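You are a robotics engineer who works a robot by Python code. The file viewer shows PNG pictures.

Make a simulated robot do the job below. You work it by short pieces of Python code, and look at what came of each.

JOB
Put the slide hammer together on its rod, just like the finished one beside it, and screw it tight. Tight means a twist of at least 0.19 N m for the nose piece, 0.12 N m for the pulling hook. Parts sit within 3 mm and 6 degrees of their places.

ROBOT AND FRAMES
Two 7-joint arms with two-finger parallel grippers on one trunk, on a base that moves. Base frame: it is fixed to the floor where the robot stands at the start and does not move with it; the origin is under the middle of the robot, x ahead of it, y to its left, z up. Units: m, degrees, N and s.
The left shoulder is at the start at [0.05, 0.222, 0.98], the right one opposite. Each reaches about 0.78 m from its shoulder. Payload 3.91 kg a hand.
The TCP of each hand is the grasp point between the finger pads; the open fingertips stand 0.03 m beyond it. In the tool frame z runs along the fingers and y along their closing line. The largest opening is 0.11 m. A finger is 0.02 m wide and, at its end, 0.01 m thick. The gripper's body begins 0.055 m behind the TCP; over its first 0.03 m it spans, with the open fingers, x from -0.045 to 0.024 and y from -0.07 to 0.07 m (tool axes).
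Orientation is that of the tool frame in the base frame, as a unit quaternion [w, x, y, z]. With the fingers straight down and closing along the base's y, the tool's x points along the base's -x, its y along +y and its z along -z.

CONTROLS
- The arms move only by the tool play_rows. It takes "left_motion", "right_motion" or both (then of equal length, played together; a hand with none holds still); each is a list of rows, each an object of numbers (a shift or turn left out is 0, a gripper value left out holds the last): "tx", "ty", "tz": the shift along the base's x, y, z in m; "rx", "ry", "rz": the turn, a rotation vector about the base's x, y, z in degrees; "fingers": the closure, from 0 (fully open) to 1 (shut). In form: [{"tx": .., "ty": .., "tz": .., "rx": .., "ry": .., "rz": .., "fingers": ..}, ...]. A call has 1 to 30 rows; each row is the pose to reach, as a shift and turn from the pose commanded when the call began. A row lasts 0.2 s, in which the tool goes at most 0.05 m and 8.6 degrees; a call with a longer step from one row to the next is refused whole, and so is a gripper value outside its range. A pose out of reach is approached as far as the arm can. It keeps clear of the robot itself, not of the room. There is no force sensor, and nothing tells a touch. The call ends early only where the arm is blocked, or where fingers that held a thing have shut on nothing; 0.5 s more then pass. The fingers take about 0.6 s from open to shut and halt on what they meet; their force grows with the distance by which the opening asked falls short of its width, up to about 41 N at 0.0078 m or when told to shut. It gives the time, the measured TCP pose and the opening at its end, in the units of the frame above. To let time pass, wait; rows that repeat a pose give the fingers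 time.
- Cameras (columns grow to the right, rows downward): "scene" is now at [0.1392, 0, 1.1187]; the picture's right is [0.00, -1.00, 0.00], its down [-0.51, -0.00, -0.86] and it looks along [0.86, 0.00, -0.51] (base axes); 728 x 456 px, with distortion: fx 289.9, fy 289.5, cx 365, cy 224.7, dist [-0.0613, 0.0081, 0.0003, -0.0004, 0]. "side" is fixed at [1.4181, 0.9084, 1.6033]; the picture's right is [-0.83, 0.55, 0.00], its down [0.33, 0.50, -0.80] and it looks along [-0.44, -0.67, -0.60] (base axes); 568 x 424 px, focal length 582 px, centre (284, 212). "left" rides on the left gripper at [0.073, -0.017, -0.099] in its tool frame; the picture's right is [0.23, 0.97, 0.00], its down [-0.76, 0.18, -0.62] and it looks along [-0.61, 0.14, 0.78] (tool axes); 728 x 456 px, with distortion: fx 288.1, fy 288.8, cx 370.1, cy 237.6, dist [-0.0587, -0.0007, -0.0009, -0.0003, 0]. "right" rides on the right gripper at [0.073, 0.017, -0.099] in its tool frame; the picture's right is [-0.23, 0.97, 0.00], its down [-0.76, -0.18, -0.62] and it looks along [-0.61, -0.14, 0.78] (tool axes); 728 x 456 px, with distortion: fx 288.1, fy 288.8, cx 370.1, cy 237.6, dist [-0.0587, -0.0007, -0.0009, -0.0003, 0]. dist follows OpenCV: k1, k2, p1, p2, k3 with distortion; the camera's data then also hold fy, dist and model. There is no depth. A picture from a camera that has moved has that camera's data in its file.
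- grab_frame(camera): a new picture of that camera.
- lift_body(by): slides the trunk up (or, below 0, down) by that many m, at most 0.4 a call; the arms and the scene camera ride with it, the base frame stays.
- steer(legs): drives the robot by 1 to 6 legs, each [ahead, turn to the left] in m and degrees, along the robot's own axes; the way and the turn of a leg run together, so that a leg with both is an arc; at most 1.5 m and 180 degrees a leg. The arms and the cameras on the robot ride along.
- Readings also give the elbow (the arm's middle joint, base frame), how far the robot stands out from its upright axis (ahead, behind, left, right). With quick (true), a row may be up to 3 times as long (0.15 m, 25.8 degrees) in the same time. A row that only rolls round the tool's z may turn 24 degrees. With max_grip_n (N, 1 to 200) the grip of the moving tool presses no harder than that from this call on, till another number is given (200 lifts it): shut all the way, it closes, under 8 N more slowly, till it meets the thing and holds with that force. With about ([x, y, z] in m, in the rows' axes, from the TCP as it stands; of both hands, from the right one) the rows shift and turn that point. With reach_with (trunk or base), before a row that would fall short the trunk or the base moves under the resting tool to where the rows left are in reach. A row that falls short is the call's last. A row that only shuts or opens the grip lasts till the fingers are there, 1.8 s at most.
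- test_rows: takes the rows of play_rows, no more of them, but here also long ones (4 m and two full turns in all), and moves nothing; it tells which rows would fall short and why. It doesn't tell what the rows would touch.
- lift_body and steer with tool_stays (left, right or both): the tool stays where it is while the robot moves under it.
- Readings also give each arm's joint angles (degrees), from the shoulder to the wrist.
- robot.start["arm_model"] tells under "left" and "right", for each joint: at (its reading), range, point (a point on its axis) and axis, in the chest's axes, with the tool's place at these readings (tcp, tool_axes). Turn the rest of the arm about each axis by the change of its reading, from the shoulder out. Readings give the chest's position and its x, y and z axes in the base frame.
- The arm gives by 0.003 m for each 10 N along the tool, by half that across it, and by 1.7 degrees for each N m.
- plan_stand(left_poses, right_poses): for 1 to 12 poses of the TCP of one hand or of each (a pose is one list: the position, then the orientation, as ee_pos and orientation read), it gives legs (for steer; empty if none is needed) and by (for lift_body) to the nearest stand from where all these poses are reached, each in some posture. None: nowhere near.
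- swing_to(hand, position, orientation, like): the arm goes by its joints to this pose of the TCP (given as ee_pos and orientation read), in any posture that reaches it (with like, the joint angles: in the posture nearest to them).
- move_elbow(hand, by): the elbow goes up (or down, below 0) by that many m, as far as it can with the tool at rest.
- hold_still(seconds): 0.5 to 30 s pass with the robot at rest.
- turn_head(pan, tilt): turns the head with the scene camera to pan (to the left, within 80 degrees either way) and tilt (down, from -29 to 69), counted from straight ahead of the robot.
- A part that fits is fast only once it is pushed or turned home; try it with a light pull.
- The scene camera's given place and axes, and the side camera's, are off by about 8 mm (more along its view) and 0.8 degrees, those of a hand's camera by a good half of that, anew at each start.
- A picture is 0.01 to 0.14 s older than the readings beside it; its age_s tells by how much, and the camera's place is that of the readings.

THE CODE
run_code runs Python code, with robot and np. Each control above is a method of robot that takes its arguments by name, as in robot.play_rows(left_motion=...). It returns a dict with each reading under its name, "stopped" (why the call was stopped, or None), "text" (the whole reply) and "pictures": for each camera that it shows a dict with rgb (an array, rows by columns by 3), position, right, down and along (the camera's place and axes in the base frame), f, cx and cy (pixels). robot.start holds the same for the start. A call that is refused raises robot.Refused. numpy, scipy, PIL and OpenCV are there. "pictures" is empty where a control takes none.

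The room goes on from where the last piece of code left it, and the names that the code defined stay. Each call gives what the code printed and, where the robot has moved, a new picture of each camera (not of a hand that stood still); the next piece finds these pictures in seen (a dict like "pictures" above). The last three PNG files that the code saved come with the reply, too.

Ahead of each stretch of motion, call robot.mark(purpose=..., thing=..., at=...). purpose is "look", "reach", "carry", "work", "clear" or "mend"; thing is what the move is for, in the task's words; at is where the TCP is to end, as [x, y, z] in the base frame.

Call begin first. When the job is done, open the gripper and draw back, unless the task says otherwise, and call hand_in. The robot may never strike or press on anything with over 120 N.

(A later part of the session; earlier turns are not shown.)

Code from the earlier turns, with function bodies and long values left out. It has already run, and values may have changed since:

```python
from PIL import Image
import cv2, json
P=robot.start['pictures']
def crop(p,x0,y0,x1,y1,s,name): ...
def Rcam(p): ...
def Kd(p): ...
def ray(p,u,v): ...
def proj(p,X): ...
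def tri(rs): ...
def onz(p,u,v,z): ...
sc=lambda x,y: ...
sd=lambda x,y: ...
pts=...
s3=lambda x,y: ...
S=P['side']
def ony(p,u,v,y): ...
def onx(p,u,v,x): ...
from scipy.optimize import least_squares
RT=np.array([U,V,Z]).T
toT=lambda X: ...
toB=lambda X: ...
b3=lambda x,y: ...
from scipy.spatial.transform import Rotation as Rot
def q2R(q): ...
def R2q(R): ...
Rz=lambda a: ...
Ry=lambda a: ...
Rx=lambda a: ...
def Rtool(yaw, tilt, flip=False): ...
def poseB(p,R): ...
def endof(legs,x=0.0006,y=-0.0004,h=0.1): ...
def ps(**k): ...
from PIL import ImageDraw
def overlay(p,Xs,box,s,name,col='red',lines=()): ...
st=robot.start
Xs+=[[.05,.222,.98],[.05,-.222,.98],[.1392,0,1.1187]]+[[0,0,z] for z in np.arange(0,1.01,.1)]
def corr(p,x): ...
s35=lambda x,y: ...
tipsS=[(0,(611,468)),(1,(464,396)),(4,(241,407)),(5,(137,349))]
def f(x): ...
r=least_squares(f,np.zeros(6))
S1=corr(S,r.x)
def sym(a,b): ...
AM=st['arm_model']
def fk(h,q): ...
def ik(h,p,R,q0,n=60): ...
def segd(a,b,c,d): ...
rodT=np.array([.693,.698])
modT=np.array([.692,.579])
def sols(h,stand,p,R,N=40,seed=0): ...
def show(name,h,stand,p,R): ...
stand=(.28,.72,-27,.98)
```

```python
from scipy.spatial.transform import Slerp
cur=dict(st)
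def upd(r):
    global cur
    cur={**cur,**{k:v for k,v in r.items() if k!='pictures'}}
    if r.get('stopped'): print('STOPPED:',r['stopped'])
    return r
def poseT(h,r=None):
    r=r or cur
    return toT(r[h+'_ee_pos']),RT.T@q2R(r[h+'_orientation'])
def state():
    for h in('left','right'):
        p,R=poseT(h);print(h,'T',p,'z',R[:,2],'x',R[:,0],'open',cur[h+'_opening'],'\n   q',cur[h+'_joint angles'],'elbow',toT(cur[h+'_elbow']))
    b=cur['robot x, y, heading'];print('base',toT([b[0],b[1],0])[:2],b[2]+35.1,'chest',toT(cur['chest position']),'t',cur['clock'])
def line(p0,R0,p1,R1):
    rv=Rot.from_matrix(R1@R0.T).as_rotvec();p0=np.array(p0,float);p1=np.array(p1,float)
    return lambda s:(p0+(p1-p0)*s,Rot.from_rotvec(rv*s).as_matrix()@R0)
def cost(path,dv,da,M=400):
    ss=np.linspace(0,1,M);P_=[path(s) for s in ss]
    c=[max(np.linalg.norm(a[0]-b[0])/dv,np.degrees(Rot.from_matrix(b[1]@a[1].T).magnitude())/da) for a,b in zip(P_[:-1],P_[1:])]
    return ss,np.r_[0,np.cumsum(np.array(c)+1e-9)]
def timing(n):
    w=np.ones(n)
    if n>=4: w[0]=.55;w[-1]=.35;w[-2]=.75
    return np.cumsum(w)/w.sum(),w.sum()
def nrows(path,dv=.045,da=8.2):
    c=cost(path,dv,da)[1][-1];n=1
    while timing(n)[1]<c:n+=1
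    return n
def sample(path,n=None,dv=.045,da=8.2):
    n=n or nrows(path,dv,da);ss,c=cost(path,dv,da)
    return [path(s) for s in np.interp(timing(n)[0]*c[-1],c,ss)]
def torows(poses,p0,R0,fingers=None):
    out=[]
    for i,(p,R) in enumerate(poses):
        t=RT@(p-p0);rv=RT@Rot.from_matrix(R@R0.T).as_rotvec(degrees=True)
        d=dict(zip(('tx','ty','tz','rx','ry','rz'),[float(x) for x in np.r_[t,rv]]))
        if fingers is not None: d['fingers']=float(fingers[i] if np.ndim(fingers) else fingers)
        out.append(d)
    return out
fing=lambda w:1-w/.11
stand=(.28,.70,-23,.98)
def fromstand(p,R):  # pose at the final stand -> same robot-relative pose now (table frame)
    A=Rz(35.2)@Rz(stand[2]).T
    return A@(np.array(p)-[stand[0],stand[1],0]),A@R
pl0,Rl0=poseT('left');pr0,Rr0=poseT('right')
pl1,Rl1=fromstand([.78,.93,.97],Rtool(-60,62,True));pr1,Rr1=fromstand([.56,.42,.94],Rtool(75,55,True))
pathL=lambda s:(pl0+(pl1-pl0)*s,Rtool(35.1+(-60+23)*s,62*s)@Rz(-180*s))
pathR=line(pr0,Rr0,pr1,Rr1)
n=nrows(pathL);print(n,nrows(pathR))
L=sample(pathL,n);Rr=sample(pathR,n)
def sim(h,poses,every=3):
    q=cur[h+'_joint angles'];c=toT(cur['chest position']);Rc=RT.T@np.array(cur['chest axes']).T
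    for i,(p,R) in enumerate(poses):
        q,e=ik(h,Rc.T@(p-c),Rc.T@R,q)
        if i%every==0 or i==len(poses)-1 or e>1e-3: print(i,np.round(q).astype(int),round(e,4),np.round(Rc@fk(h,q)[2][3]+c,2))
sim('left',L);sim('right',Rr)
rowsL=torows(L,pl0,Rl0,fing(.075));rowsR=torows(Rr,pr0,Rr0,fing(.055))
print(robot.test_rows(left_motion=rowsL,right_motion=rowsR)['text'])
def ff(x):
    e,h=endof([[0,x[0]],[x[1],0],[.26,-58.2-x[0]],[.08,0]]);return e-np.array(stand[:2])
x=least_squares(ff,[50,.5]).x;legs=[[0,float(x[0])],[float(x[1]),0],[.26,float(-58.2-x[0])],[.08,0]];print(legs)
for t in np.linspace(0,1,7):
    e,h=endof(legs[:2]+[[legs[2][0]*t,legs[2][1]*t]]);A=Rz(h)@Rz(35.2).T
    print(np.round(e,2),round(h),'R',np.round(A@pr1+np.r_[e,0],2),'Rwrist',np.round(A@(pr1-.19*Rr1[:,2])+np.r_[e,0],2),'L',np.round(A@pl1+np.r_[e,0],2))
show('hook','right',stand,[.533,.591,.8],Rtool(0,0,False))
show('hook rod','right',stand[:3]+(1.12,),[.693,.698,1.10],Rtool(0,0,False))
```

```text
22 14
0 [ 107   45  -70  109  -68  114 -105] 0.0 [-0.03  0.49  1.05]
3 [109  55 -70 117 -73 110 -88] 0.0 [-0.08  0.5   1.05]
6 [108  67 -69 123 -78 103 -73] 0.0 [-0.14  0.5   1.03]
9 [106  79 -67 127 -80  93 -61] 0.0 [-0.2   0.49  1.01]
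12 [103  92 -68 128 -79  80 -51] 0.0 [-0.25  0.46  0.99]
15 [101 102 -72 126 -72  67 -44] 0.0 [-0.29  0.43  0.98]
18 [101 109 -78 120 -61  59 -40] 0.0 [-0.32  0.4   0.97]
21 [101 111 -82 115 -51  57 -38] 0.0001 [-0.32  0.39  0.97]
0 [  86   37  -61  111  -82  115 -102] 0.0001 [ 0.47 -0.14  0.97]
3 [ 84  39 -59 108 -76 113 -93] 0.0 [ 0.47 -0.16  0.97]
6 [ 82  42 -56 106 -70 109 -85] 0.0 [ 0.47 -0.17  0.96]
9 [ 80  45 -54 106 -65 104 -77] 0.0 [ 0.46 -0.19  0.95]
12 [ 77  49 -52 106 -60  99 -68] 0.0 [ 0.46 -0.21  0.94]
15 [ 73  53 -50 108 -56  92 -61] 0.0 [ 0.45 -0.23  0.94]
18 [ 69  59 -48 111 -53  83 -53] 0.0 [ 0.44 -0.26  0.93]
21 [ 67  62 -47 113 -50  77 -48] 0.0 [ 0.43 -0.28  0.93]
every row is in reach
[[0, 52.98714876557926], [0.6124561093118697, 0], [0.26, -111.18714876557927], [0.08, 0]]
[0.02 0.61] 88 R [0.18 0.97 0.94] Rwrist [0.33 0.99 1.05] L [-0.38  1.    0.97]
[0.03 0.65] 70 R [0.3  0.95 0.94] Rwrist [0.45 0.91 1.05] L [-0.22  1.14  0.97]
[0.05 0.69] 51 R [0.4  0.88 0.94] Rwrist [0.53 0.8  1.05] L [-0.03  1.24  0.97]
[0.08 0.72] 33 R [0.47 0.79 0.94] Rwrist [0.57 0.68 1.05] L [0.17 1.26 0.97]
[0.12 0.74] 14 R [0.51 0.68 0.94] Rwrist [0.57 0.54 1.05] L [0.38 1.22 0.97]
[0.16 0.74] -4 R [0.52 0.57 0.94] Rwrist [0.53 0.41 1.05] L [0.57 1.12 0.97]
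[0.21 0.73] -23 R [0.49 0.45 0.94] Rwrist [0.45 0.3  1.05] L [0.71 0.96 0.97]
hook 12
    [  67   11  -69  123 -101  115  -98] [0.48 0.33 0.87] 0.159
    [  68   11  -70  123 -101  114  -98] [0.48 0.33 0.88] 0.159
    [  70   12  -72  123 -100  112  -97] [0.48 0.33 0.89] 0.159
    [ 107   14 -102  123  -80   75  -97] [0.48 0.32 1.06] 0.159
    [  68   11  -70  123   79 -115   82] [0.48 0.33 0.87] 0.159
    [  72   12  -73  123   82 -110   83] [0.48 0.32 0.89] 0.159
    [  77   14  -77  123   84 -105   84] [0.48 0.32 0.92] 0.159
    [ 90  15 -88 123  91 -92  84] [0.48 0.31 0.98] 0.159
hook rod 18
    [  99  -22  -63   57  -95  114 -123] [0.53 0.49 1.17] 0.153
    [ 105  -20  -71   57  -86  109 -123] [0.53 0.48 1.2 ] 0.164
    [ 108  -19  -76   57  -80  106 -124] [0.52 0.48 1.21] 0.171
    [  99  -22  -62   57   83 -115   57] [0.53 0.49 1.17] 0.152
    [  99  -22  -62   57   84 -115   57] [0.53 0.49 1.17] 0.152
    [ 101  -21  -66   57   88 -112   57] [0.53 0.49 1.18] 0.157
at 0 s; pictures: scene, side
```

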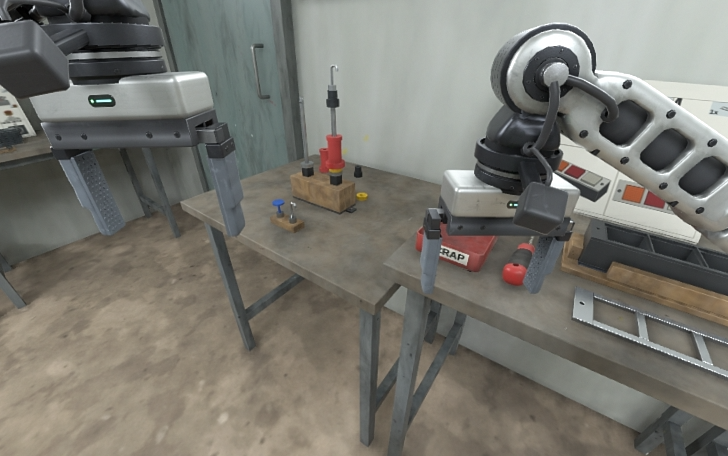

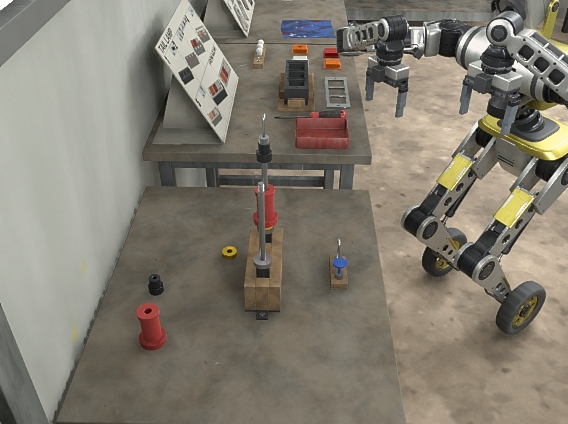

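```python
stand=(.30,.71,-19,.98)
def ff(x):
    e,h=endof([[0,x[0]],[x[1],0],[.26,stand[2]-35.2-x[0]],[.10,0]]);return e-np.array(stand[:2])
x=least_squares(ff,[50,.5]).x;print(x)
def mark(purpose,thing,pT): robot.mark(purpose=purpose,thing=thing,at=[float(v) for v in toB(pT)])
LOG=[('start',dict(cur),P)]
mark('reach','yellow washer',[.56,.42,.94])
r=upd(robot.steer(legs=[[0,float(x[0])],[float(x[1]),0]]));print(r['text']);state()
```

```text
[52.8997  0.616 ]
clock: 5.9
left_ee_pos: [0.4276, 0.8854, 0.9929]
left_orientation: [0.0, -0.455, 0.891, -0.001]
left_opening: 0.1101
left_joint angles: [107.0, 43.5, -70.0, 107.9, -66.5, 115.2, -108.0]
left_elbow: [0.1776, 0.9477, 1.0523]
right_ee_pos: [0.6875, 0.7155, 0.9081]
right_orientation: [0.0, -0.456, 0.89, 0.0]
right_opening: 0.1097
right_joint angles: [86.2, 36.2, -61.7, 111.9, -82.7, 115.2, -103.5]
right_elbow: [0.8402, 0.5058, 0.9732]
trunk travel left (down, up): [-0.222, 0.261]
robot x, y, heading: [0.3561, 0.4838, 54.3]
stands out: [0.425, 0.293, 0.481, 0.453]
chest position: [0.3564, 0.4864, 0.9805]
chest axes: [[0.5857, 0.8106, 0.0002], [-0.8106, 0.5857, 0.0], [-0.0001, -0.0002, 1.0]]
head pan, tilt: [0.0, 30.6]
left T [-0.1593  0.9703  0.9929] z [ 0.0018 -0.0009 -1.    ] x [-0.0139 -0.9999  0.0009] open 0.1101 
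   q [107.0, 43.5, -70.0, 107.9, -66.5, 115.2, -108.0] elbow [-0.3996  0.8775  1.0523]
right T [0.1511 0.9807 0.9081] z [ 0.  0. -1.] x [-0.0112 -0.9999  0.    ] open 0.1097 
   q [86.2, 36.2, -61.7, 111.9, -82.7, 115.2, -103.5] elbow [0.3966 0.8969 0.9732]
base [0.0132 0.6006] 89.4 chest [0.0119 0.6029 0.9805] t 5.9
at 6 s; pictures: scene, right, left, side
```

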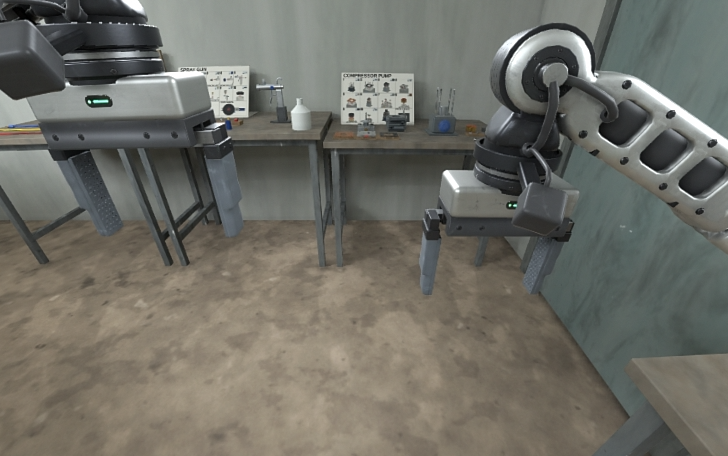

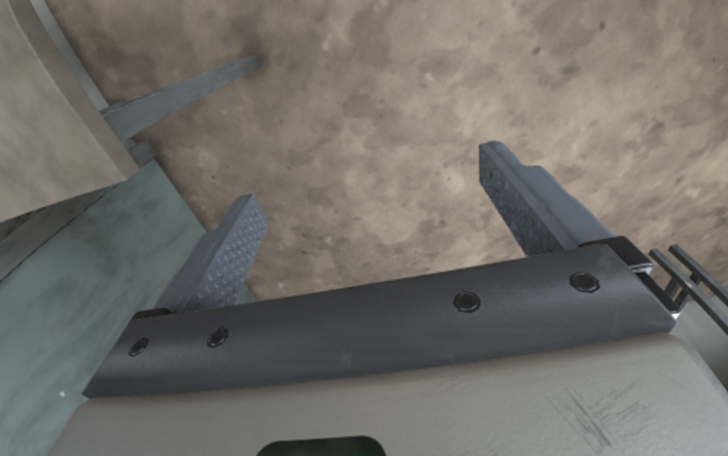

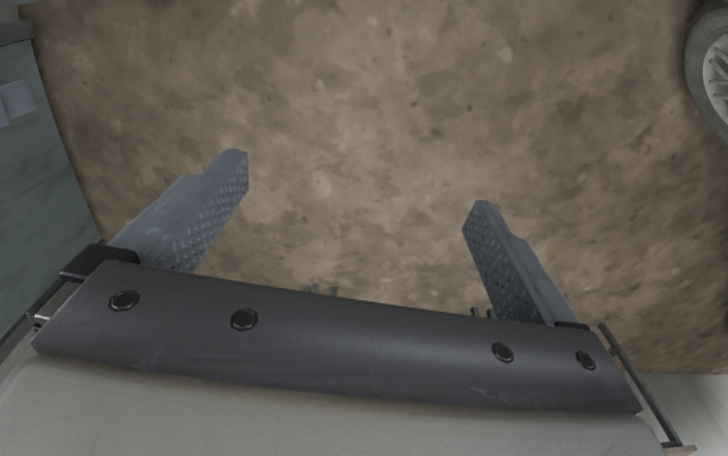

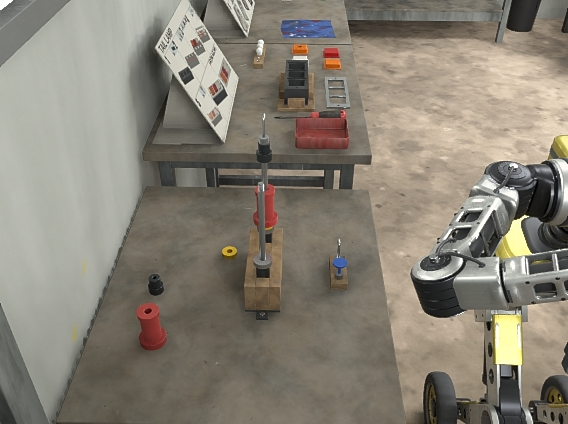

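```python
LOG.append(('mid',dict(cur),dict(seen)))
def fromstand(p,R):
    b=cur['robot x, y, heading'];A=Rz(b[2]+35.1)@Rz(stand[2]).T
    return A@(np.array(p)-[stand[0],stand[1],0])+toT([b[0],b[1],0]),A@R
pl0,Rl0=poseT('left');pr0,Rr0=poseT('right')
pl1,Rl1=fromstand([.80,.93,.96],Rtool(-60,62,True));pr1,Rr1=fromstand([.57,.43,.94],Rtool(75,55,True))
pathL=lambda s:(pl0+(pl1-pl0)*s,Rtool(89.3+(-60+19)*s,62*s)@Rz(-180*s))
pathR=line(pr0,Rr0,pr1,Rr1)
n=nrows(pathL,da=8.4)
L=sample(pathL,n);Rr=sample(pathR,n)
rowsL=torows(L,pl0,Rl0,fing(.075));rowsR=torows(Rr,pr0,Rr0,fing(.05))
t=robot.test_rows(left_motion=rowsL,right_motion=rowsR)['text'];print(t)
if t.startswith('every'):
    mark('reach','yellow washer',pr1)
    r=upd(robot.play_rows(left_motion=rowsL,right_motion=rowsR));state();print(pl1,pr1,cur['stands out'])
```

```text
every row is in reach
left T [-0.3529  1.0058  0.961 ] z [ 0.5871  0.6582 -0.4712] x [0.3108 0.3542 0.882 ] open 0.0751 
   q [108.9, 104.5, -91.0, 115.7, -54.3, 53.9, -35.0] elbow [-0.5043  0.6093  0.9624]
right T [0.194  0.9476 0.9409] z [-0.8178 -0.0454 -0.5736] x [-0.5728 -0.0318  0.8191] open 0.0496 
   q [81.5, 76.6, -66.4, 118.7, -40.9, 69.5, -54.1] elbow [0.5209 0.7334 0.9772]
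base [0.0131 0.601 ] 89.4 chest [0.0119 0.6035 0.9804] t 10.5
[-0.3534  1.0056  0.96  ] [0.1936 0.9452 0.94  ] [0.451, 0.293, 0.569, 0.573]
at 11 s; pictures: scene, right, left, side
```

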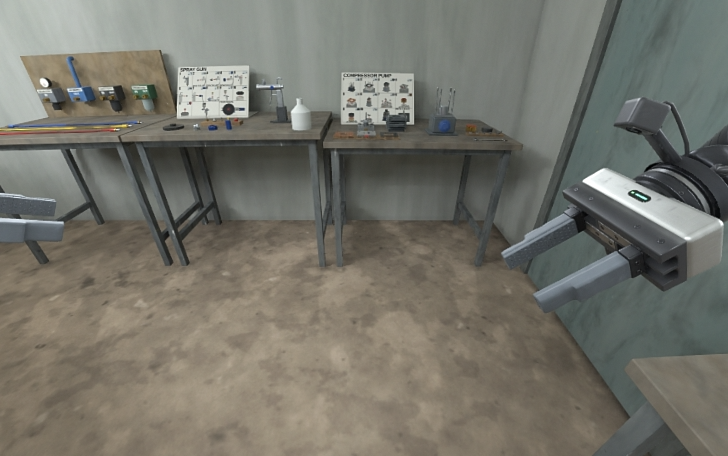

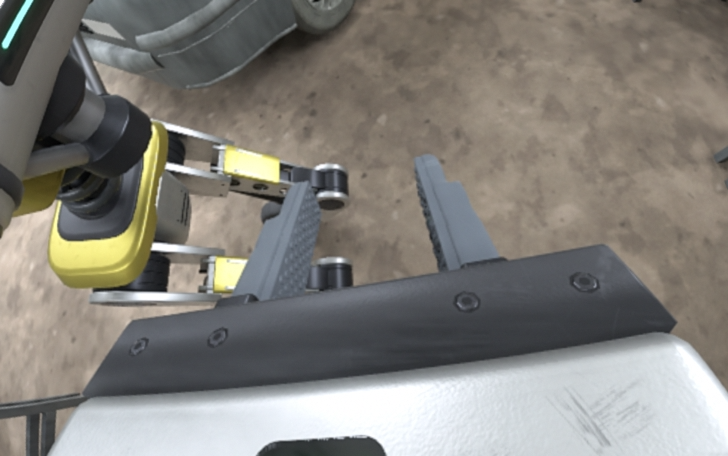

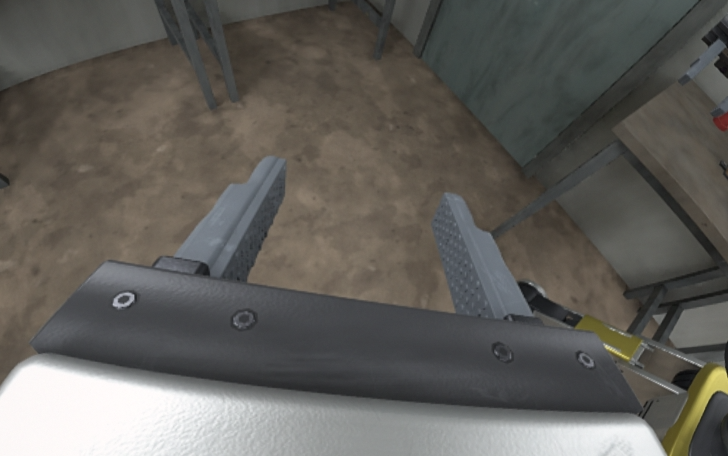

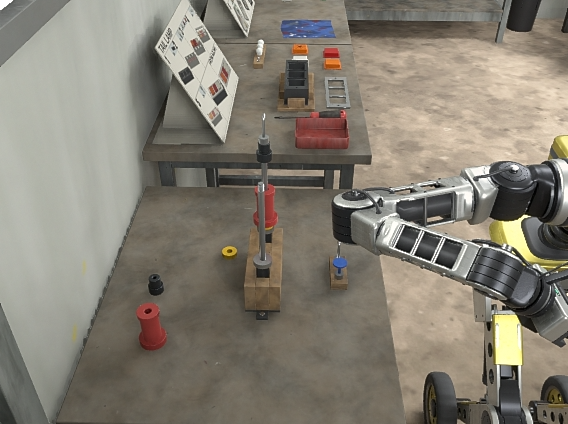

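```python
LOG.append(('mid2',dict(cur),dict(seen)))
print([toT(onz(seen['right'],*uv,z)) for uv,z in(((325,33),0),((190,88),.1),((190,88),.3))])
b=cur['robot x, y, heading']
def ff(x):
    e,h=endof([[x[0],-108.4],[x[1],0]],*b);return e-np.array(stand[:2])
x=least_squares(ff,[.26,.1]).x;print(x)
c0=toT([b[0],b[1],0])
for t in np.linspace(0,1,9):
    e,h=endof([[x[0]*t,-108.4*t]],*b);A=Rz(h-89.4);g=lambda p:np.round(A@(p-c0)+np.r_[e,0],2)
    print(np.round(e,2),round(h),'R',g(pr1),'wrist',g(pr1-.19*Rr1[:,2]),'elbow',g(toT(cur['right_elbow'])),'L',g(pl1))
crop(seen['scene'],480,70,728,330,4,'a.png')
```

```text
[array([-1.2348,  0.6301,  0.    ]), array([-0.9654, -0.0657,  0.1   ]), array([-0.7152,  0.1499,  0.3   ])]
[0.2825 0.0941]
[0.01 0.6 ] 89 R [0.19 0.95 0.94] wrist [0.35 0.95 1.05] elbow [0.52 0.73 0.98] L [-0.35  1.01  0.96]
[0.02 0.64] 76 R [0.27 0.93 0.94] wrist [0.43 0.9  1.05] elbow [0.54 0.65 0.98] L [-0.24  1.12  0.96]
[0.03 0.67] 62 R [0.35 0.89 0.94] wrist [0.49 0.83 1.05] elbow [0.54 0.56 0.98] L [-0.11  1.2   0.96]
[0.05 0.7 ] 49 R [0.41 0.84 0.94] wrist [0.54 0.75 1.05] elbow [0.52 0.47 0.98] L [0.04 1.24 0.96]
[0.08 0.72] 35 R [0.46 0.78 0.94] wrist [0.56 0.66 1.05] elbow [0.48 0.39 0.98] L [0.19 1.26 0.96]
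[0.11 0.74] 22 R [0.49 0.7  0.94] wrist [0.56 0.56 1.05] elbow [0.42 0.32 0.98] L [0.34 1.23 0.96]
[0.14 0.75] 8 R [0.51 0.62 0.94] wrist [0.54 0.47 1.05] elbow [0.35 0.27 0.98] L [0.49 1.17 0.96]
[0.18 0.75] -5 R [0.5  0.54 0.94] wrist [0.5  0.38 1.05] elbow [0.27 0.23 0.98] L [0.61 1.08 0.96]
[0.21 0.74] -19 R [0.48 0.46 0.94] wrist [0.44 0.31 1.05] elbow [0.18 0.22 0.98] L [0.71 0.96 0.96]
at 11 s; pictures: a.png
```

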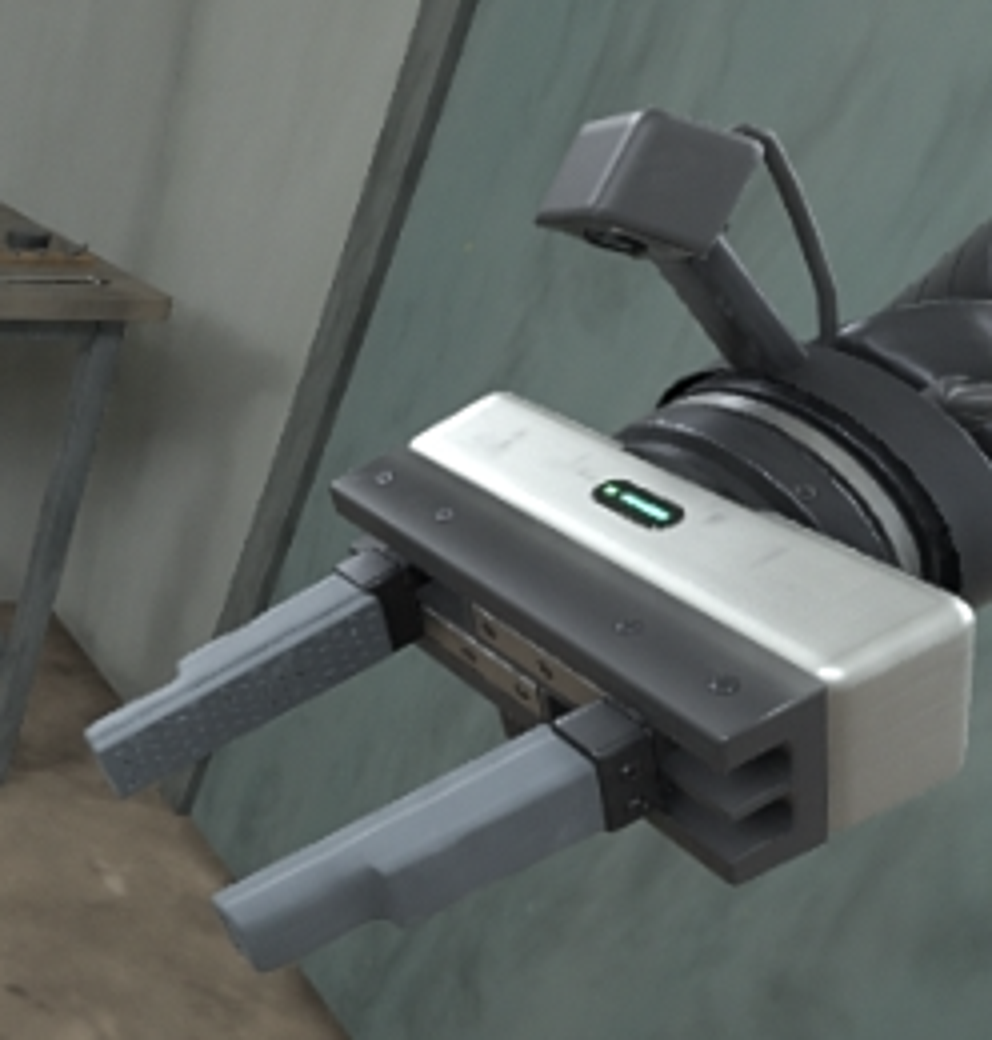

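```python
mark('reach','yellow washer',[.57,.43,.94])
r=upd(robot.steer(legs=[[float(x[0]),-108.4],[float(x[1]),0]]));print(r['text'][-200:]);state()
if not r['stopped']:
    r=upd(robot.turn_head(pan=18,tilt=32));print(r['head pan, tilt'])
```

```text
STOPPED: stopped in leg 2: the robot was blocked (the scanner: something stands in the base's way); the commanded pose is now the measured one
0.8167, 0.5771, 0.0], [0.0, 0.0, 1.0]]
head pan, tilt: [0.0, 30.6]
stopped in leg 2: the robot was blocked (the scanner: something stands in the base's way); the commanded pose is now the measured one
left T [0.7519 0.9372 0.9616] z [ 0.4318 -0.7681 -0.4729] x [ 0.2331 -0.4115  0.8811] open 0.0751 
   q [108.8, 104.5, -90.8, 115.8, -54.4, 53.9, -35.0] elbow [0.4273 1.2094 0.9641]
right T [0.5199 0.4406 0.9399] z [ 0.2261  0.7862 -0.5751] x [0.1573 0.5531 0.8181] open 0.0496 
   q [81.5, 76.8, -66.3, 119.0, -41.1, 69.2, -53.8] elbow [0.211  0.2013 0.9786]
base [0.2549 0.7251] -19.699999999999996 chest [0.256  0.7229 0.9795] t 18.7
at 19 s; pictures: scene, right, left, side
```

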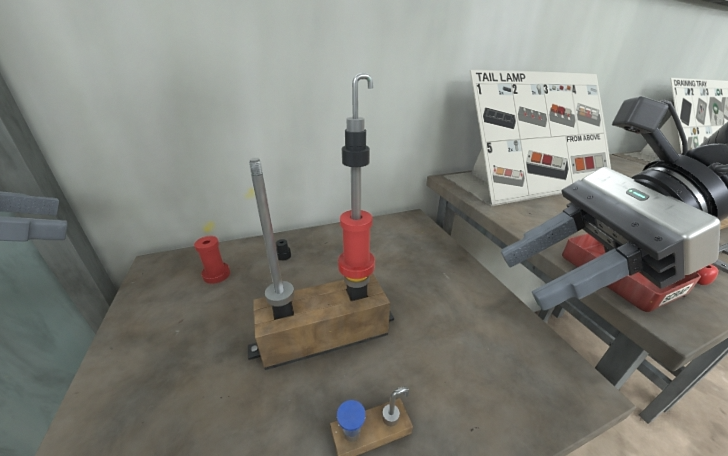

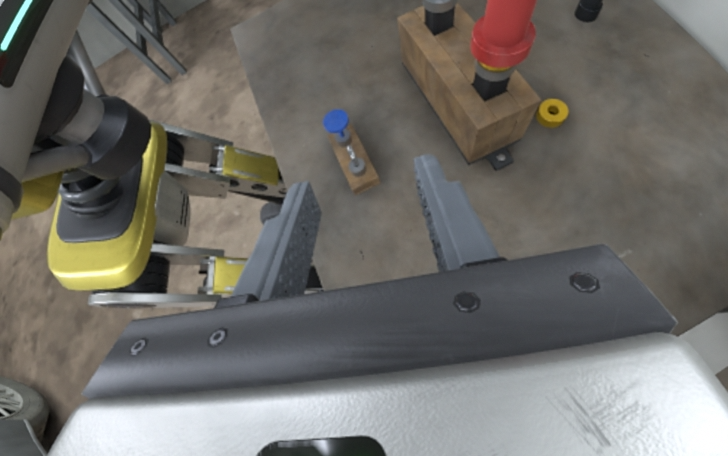

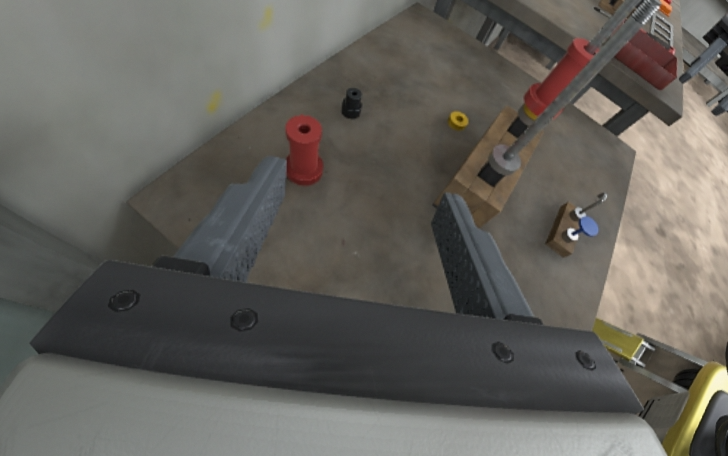

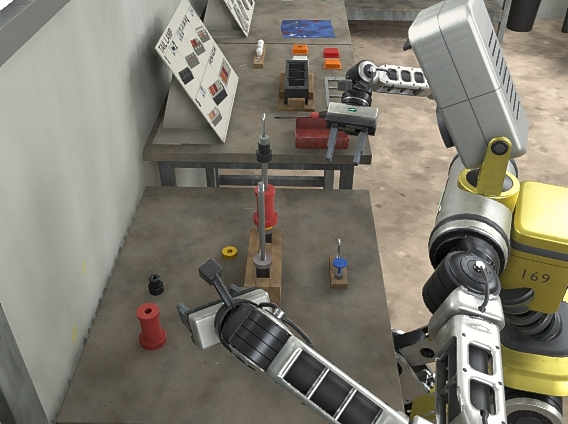

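```python
LOG.append(('stand',dict(cur),dict(seen)));A0=dict(seen)
def zoom(p,box,s,name=None,Xs=(),lines=(),tick=10):
    x0,y0,x1,y1=box
    im=Image.fromarray(p['rgb']).crop(box).resize((int((x1-x0)*s),int((y1-y0)*s)),Image.LANCZOS);d=ImageDraw.Draw(im)
    f=lambda X:[((u+.5-x0)*s,(v+.5-y0)*s) for u,v in proj(p,np.array(X,float))]
    if len(Xs):
        for u,v in f(Xs): d.line([u-4,v,u+4,v],fill='magenta');d.line([u,v-4,u,v+4],fill='magenta')
    for L in lines:
        for u,v in f(L): d.ellipse([u-.7,v-.7,u+.7,v+.7],fill='cyan')
    if name: im.save(name)
    return im
def cat(ims,name):
    W=sum(i.width for i in ims);Hh=max(i.height for i in ims);o=Image.new('RGB',(W,Hh));x=0
    for i in ims:o.paste(i,(x,0));x+=i.width
    o.save(name)
zoom(A0['scene'],(180,60,420,300),5,'a.png');zoom(A0['scene'],(220,256,440,456),5,'b.png');zoom(A0['left'],(430,0,690,260),4.5,'c.png')
```

```text
at 19 s; pictures: a.png, b.png, c.png
```

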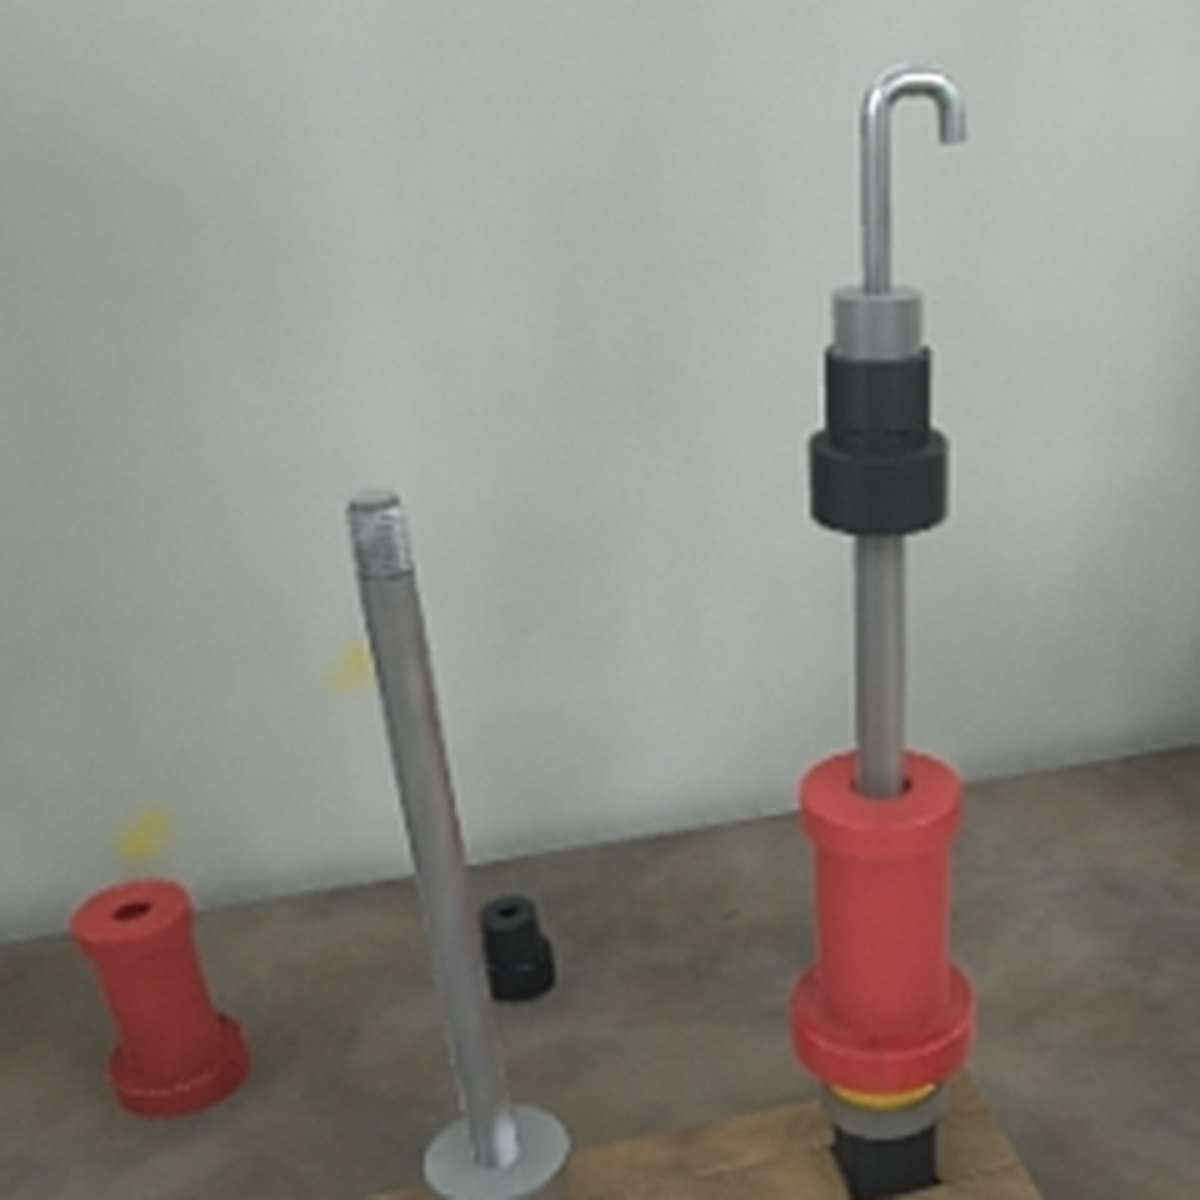

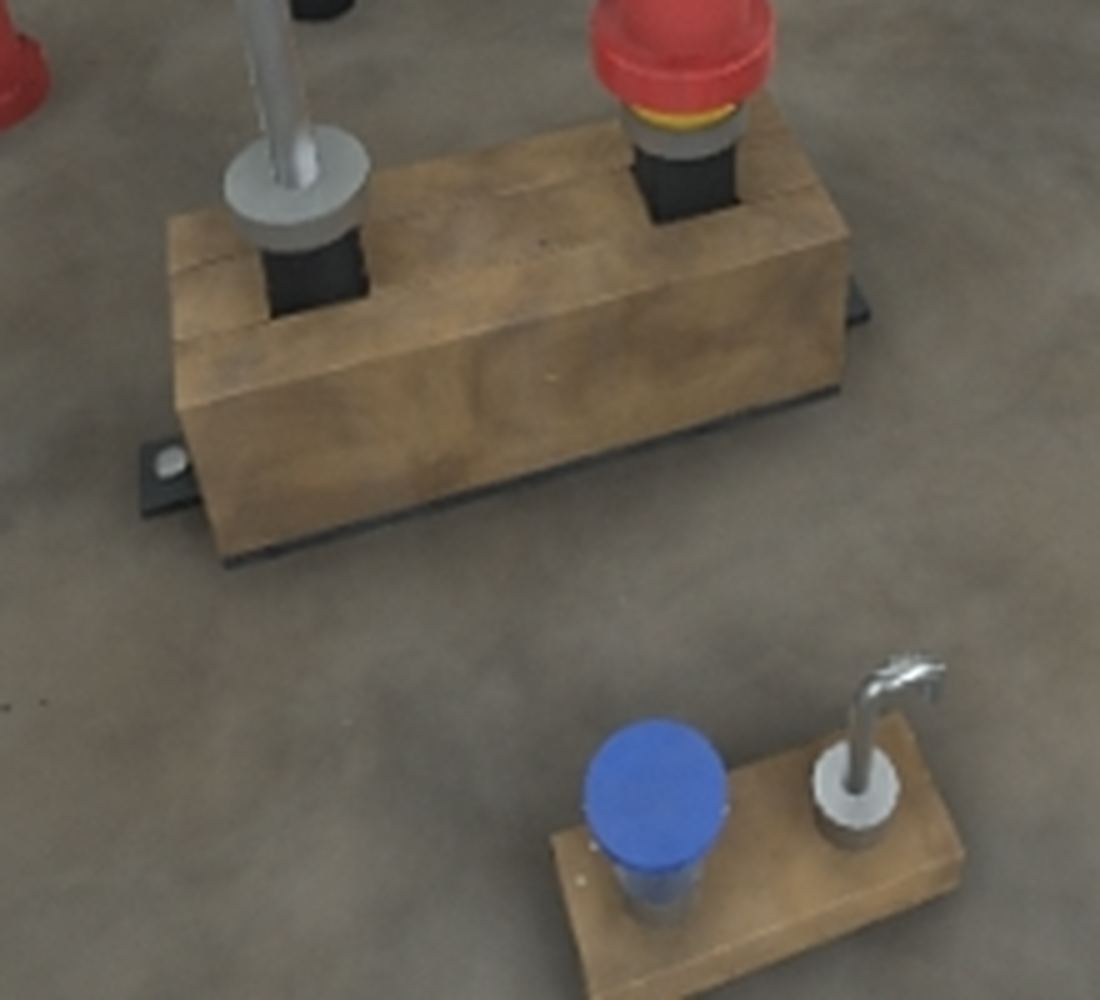

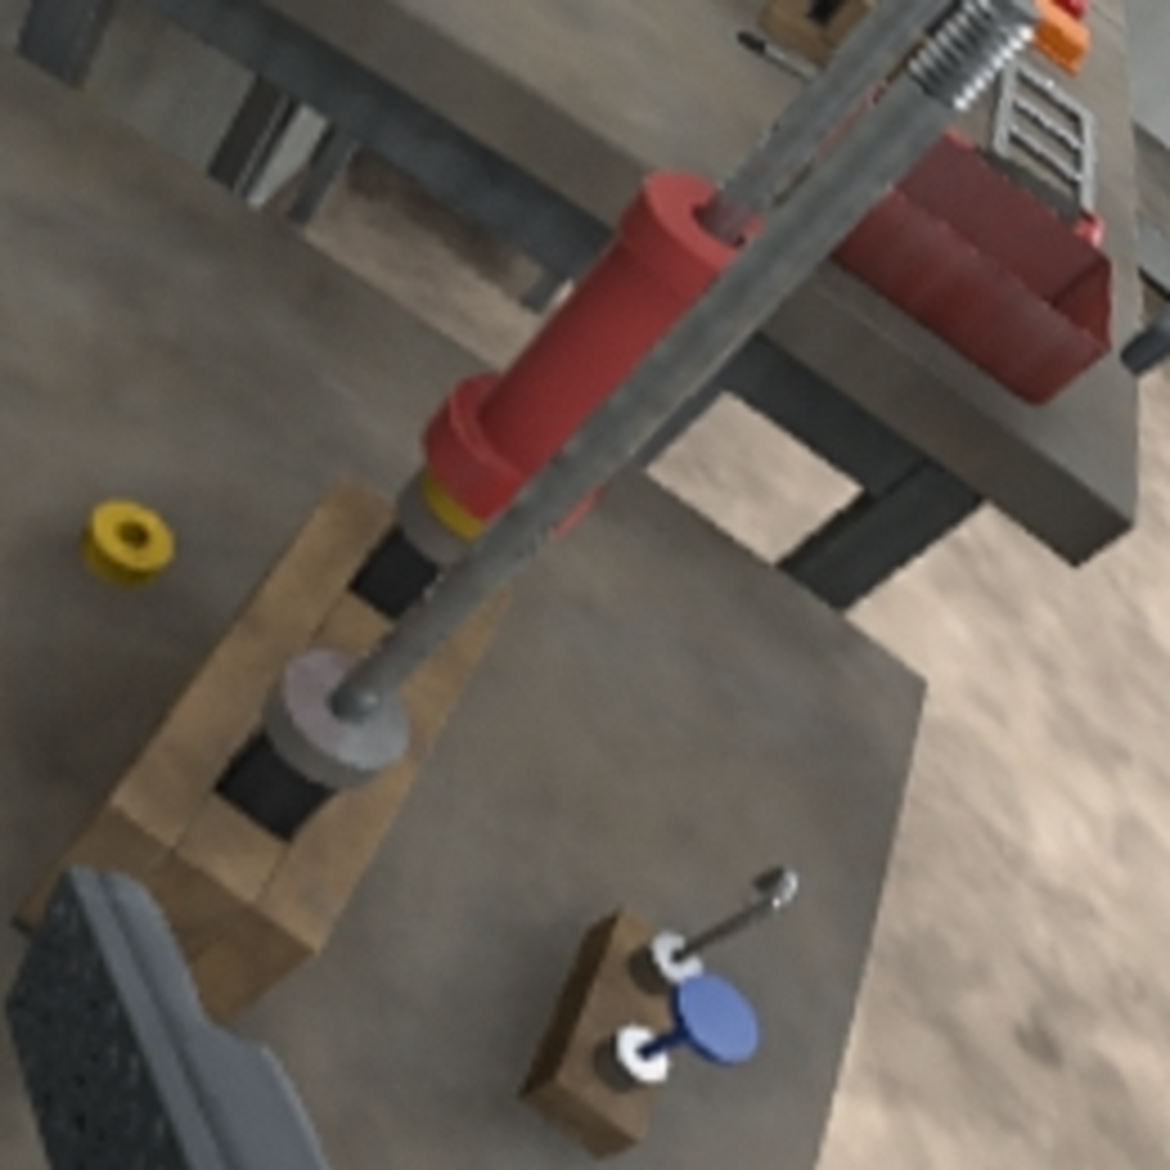

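```python
zoom(A0['right'],(310,0,610,200),4,'a.png');zoom(A0['side'],(130,90,390,360),4.5,'b.png');cat([zoom(A0['left'],(260,75,380,195),6),zoom(A0['left'],(658,20,728,140),6)],'c.png')
```

```text
at 19 s; pictures: a.png, b.png, c.png
```

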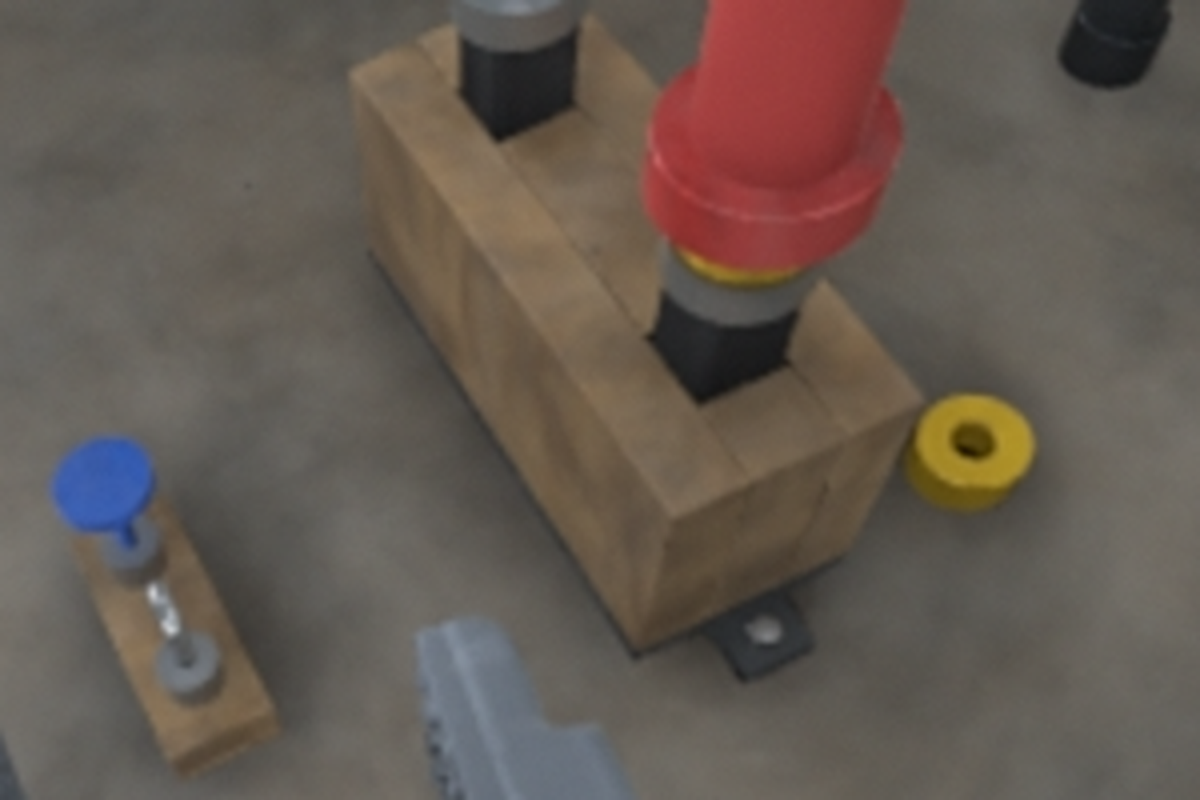

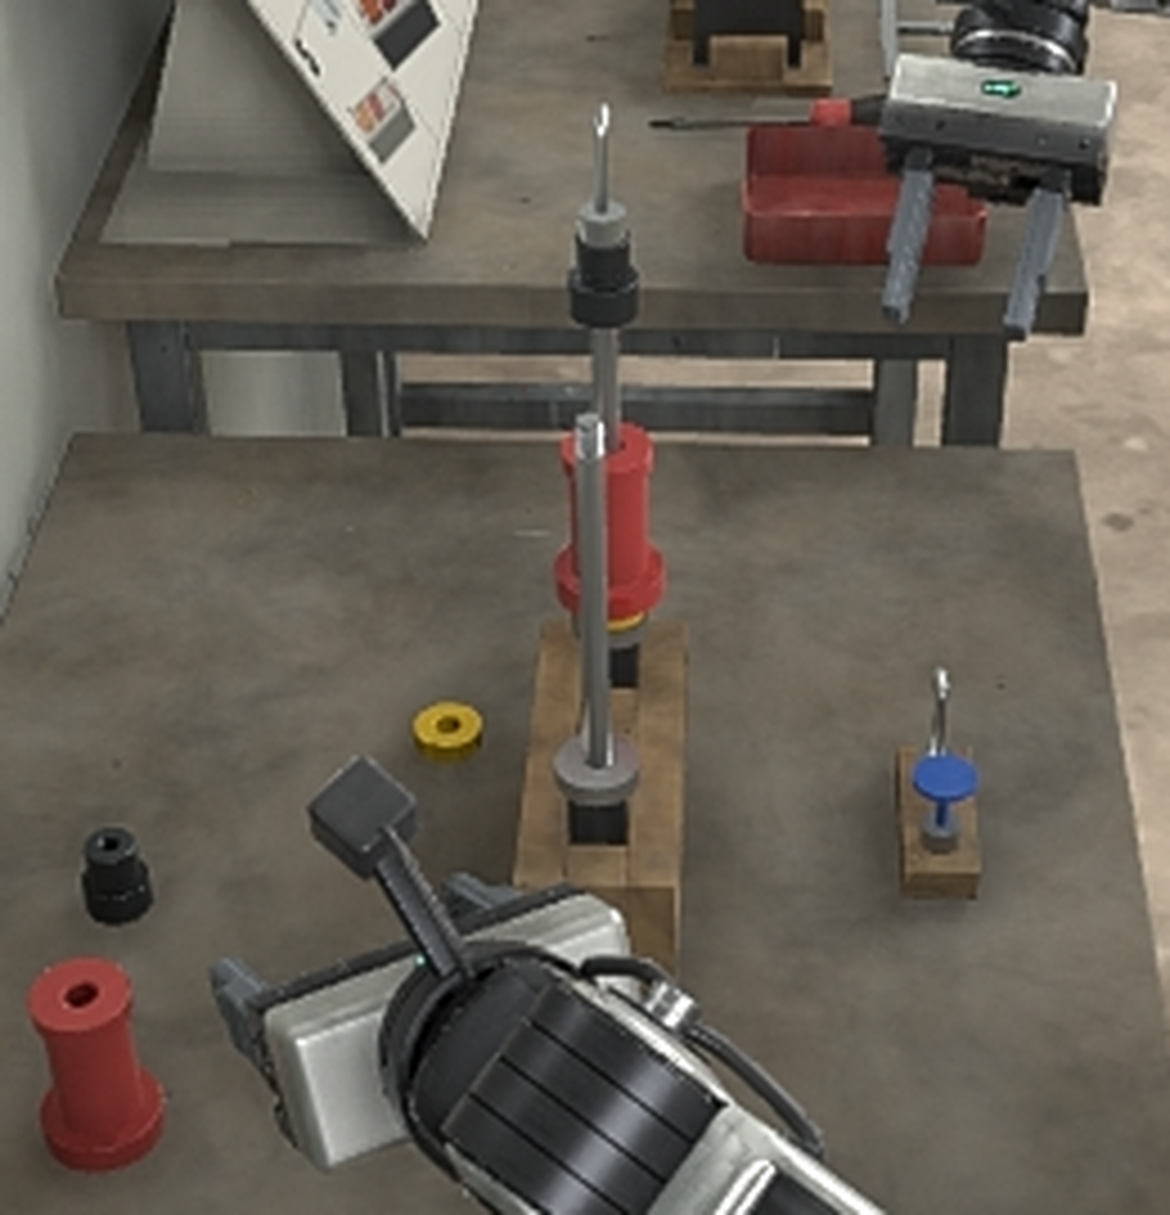

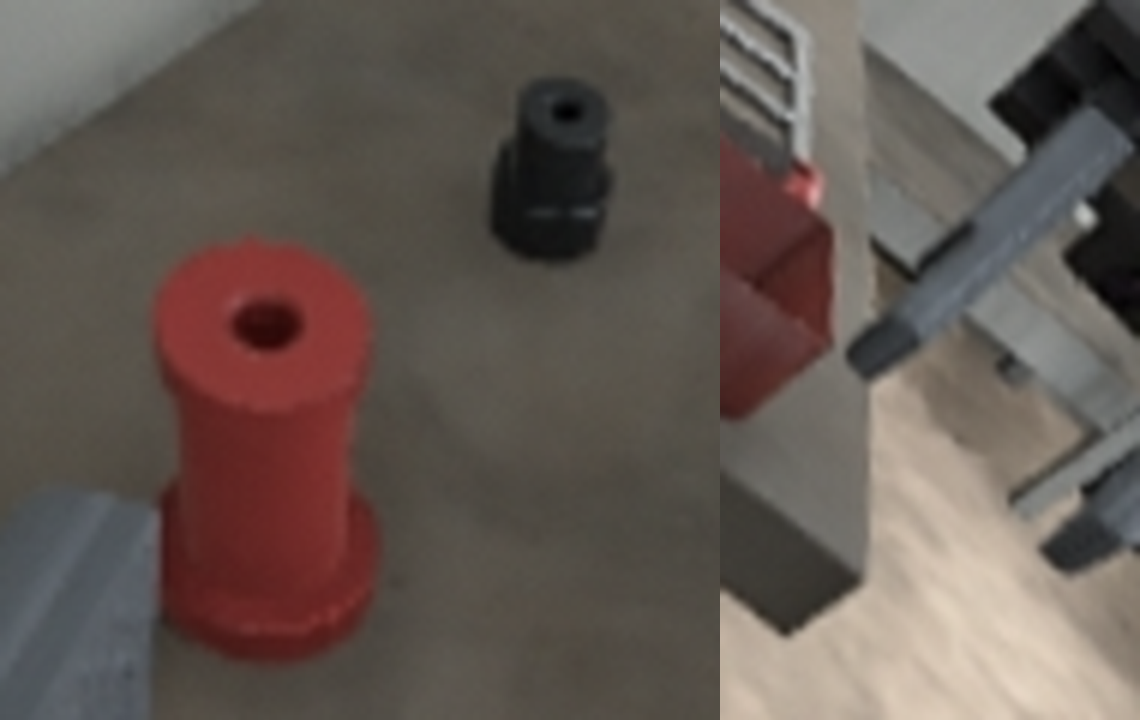

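```python
def patches(p,uvs,h=14,s=10):
    ims=[]
    for u,v in uvs:
        x0,y0=int(round(u))-h,int(round(v))-h
        im=zoom(p,(x0,y0,x0+2*h,y0+2*h),s);im=im.point(lambda x:min(255,int(x*1.6)));d=ImageDraw.Draw(im);a,b=(u+.5-x0)*s,(v+.5-y0)*s
        d.line([a-5,b,a+5,b],fill='red');d.line([a,b-5,a,b+5],fill='red');ims.append(im)
    return ims
def vcat(names,name):
    ims=[Image.open(n).copy() for n in names];o=Image.new('RGB',(max(i.width for i in ims),sum(i.height for i in ims)));y=0
    for i in ims:o.paste(i,(0,y));y+=i.height
    o.save(name)
def darkc(p,u,v,h=18):
    g=p['rgb'][v-h:v+h,u-h:u+h].astype(float).mean(2);bg=np.median(np.r_[g[0],g[-1],g[:,0],g[:,-1]]);lo=np.percentile(g,4)
    G=cv2.resize(g,None,fx=8,fy=8,interpolation=cv2.INTER_CUBIC);m=(G<(bg+lo)/2).astype(np.uint8)
    c=max(cv2.findContours(m,cv2.RETR_EXTERNAL,cv2.CHAIN_APPROX_NONE)[0],key=lambda c:cv2.contourArea(cv2.convexHull(c)));M=cv2.moments(cv2.convexHull(c))
    return (u-h+(M['m10']/M['m00']+.5)/8-.5,v-h+(M['m01']/M['m00']+.5)/8-.5)
scrR=[darkc(P['right'],*uv) for uv in [(139,347),(217,337),(467,301),(585,282)]]
scrL=[darkc(P['left'],*uv) for uv in [(123,300),(244,319),(502,352),(586,359)]]
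print(scrR,scrL)
cat(patches(P['right'],scrR),'t1.png');cat(patches(P['left'],scrL),'t2.png');vcat(['t1.png','t2.png'],'a.png')
zoom(A0['scene'],(490,160,728,320),5,'b.png')
cat([zoom(A0['scene'],(0,180,80,260),6),zoom(P['scene'],(40,110,200,150),5)],'c.png')
```

```text
[(138.3240088168917, 346.6825416937612), (217.50442915195646, 337.2167917034422), (466.35866228070176, 301.56874783587256), (583.8342952154393, 281.9816767741071)] [(123.54108071121459, 300.2897651837781), (243.61835499308788, 319.2464384082059), (502.15097446322756, 352.18627724478193), (583.752296428247, 359.3013772080105)]
at 19 s; pictures: a.png, b.png, c.png
```

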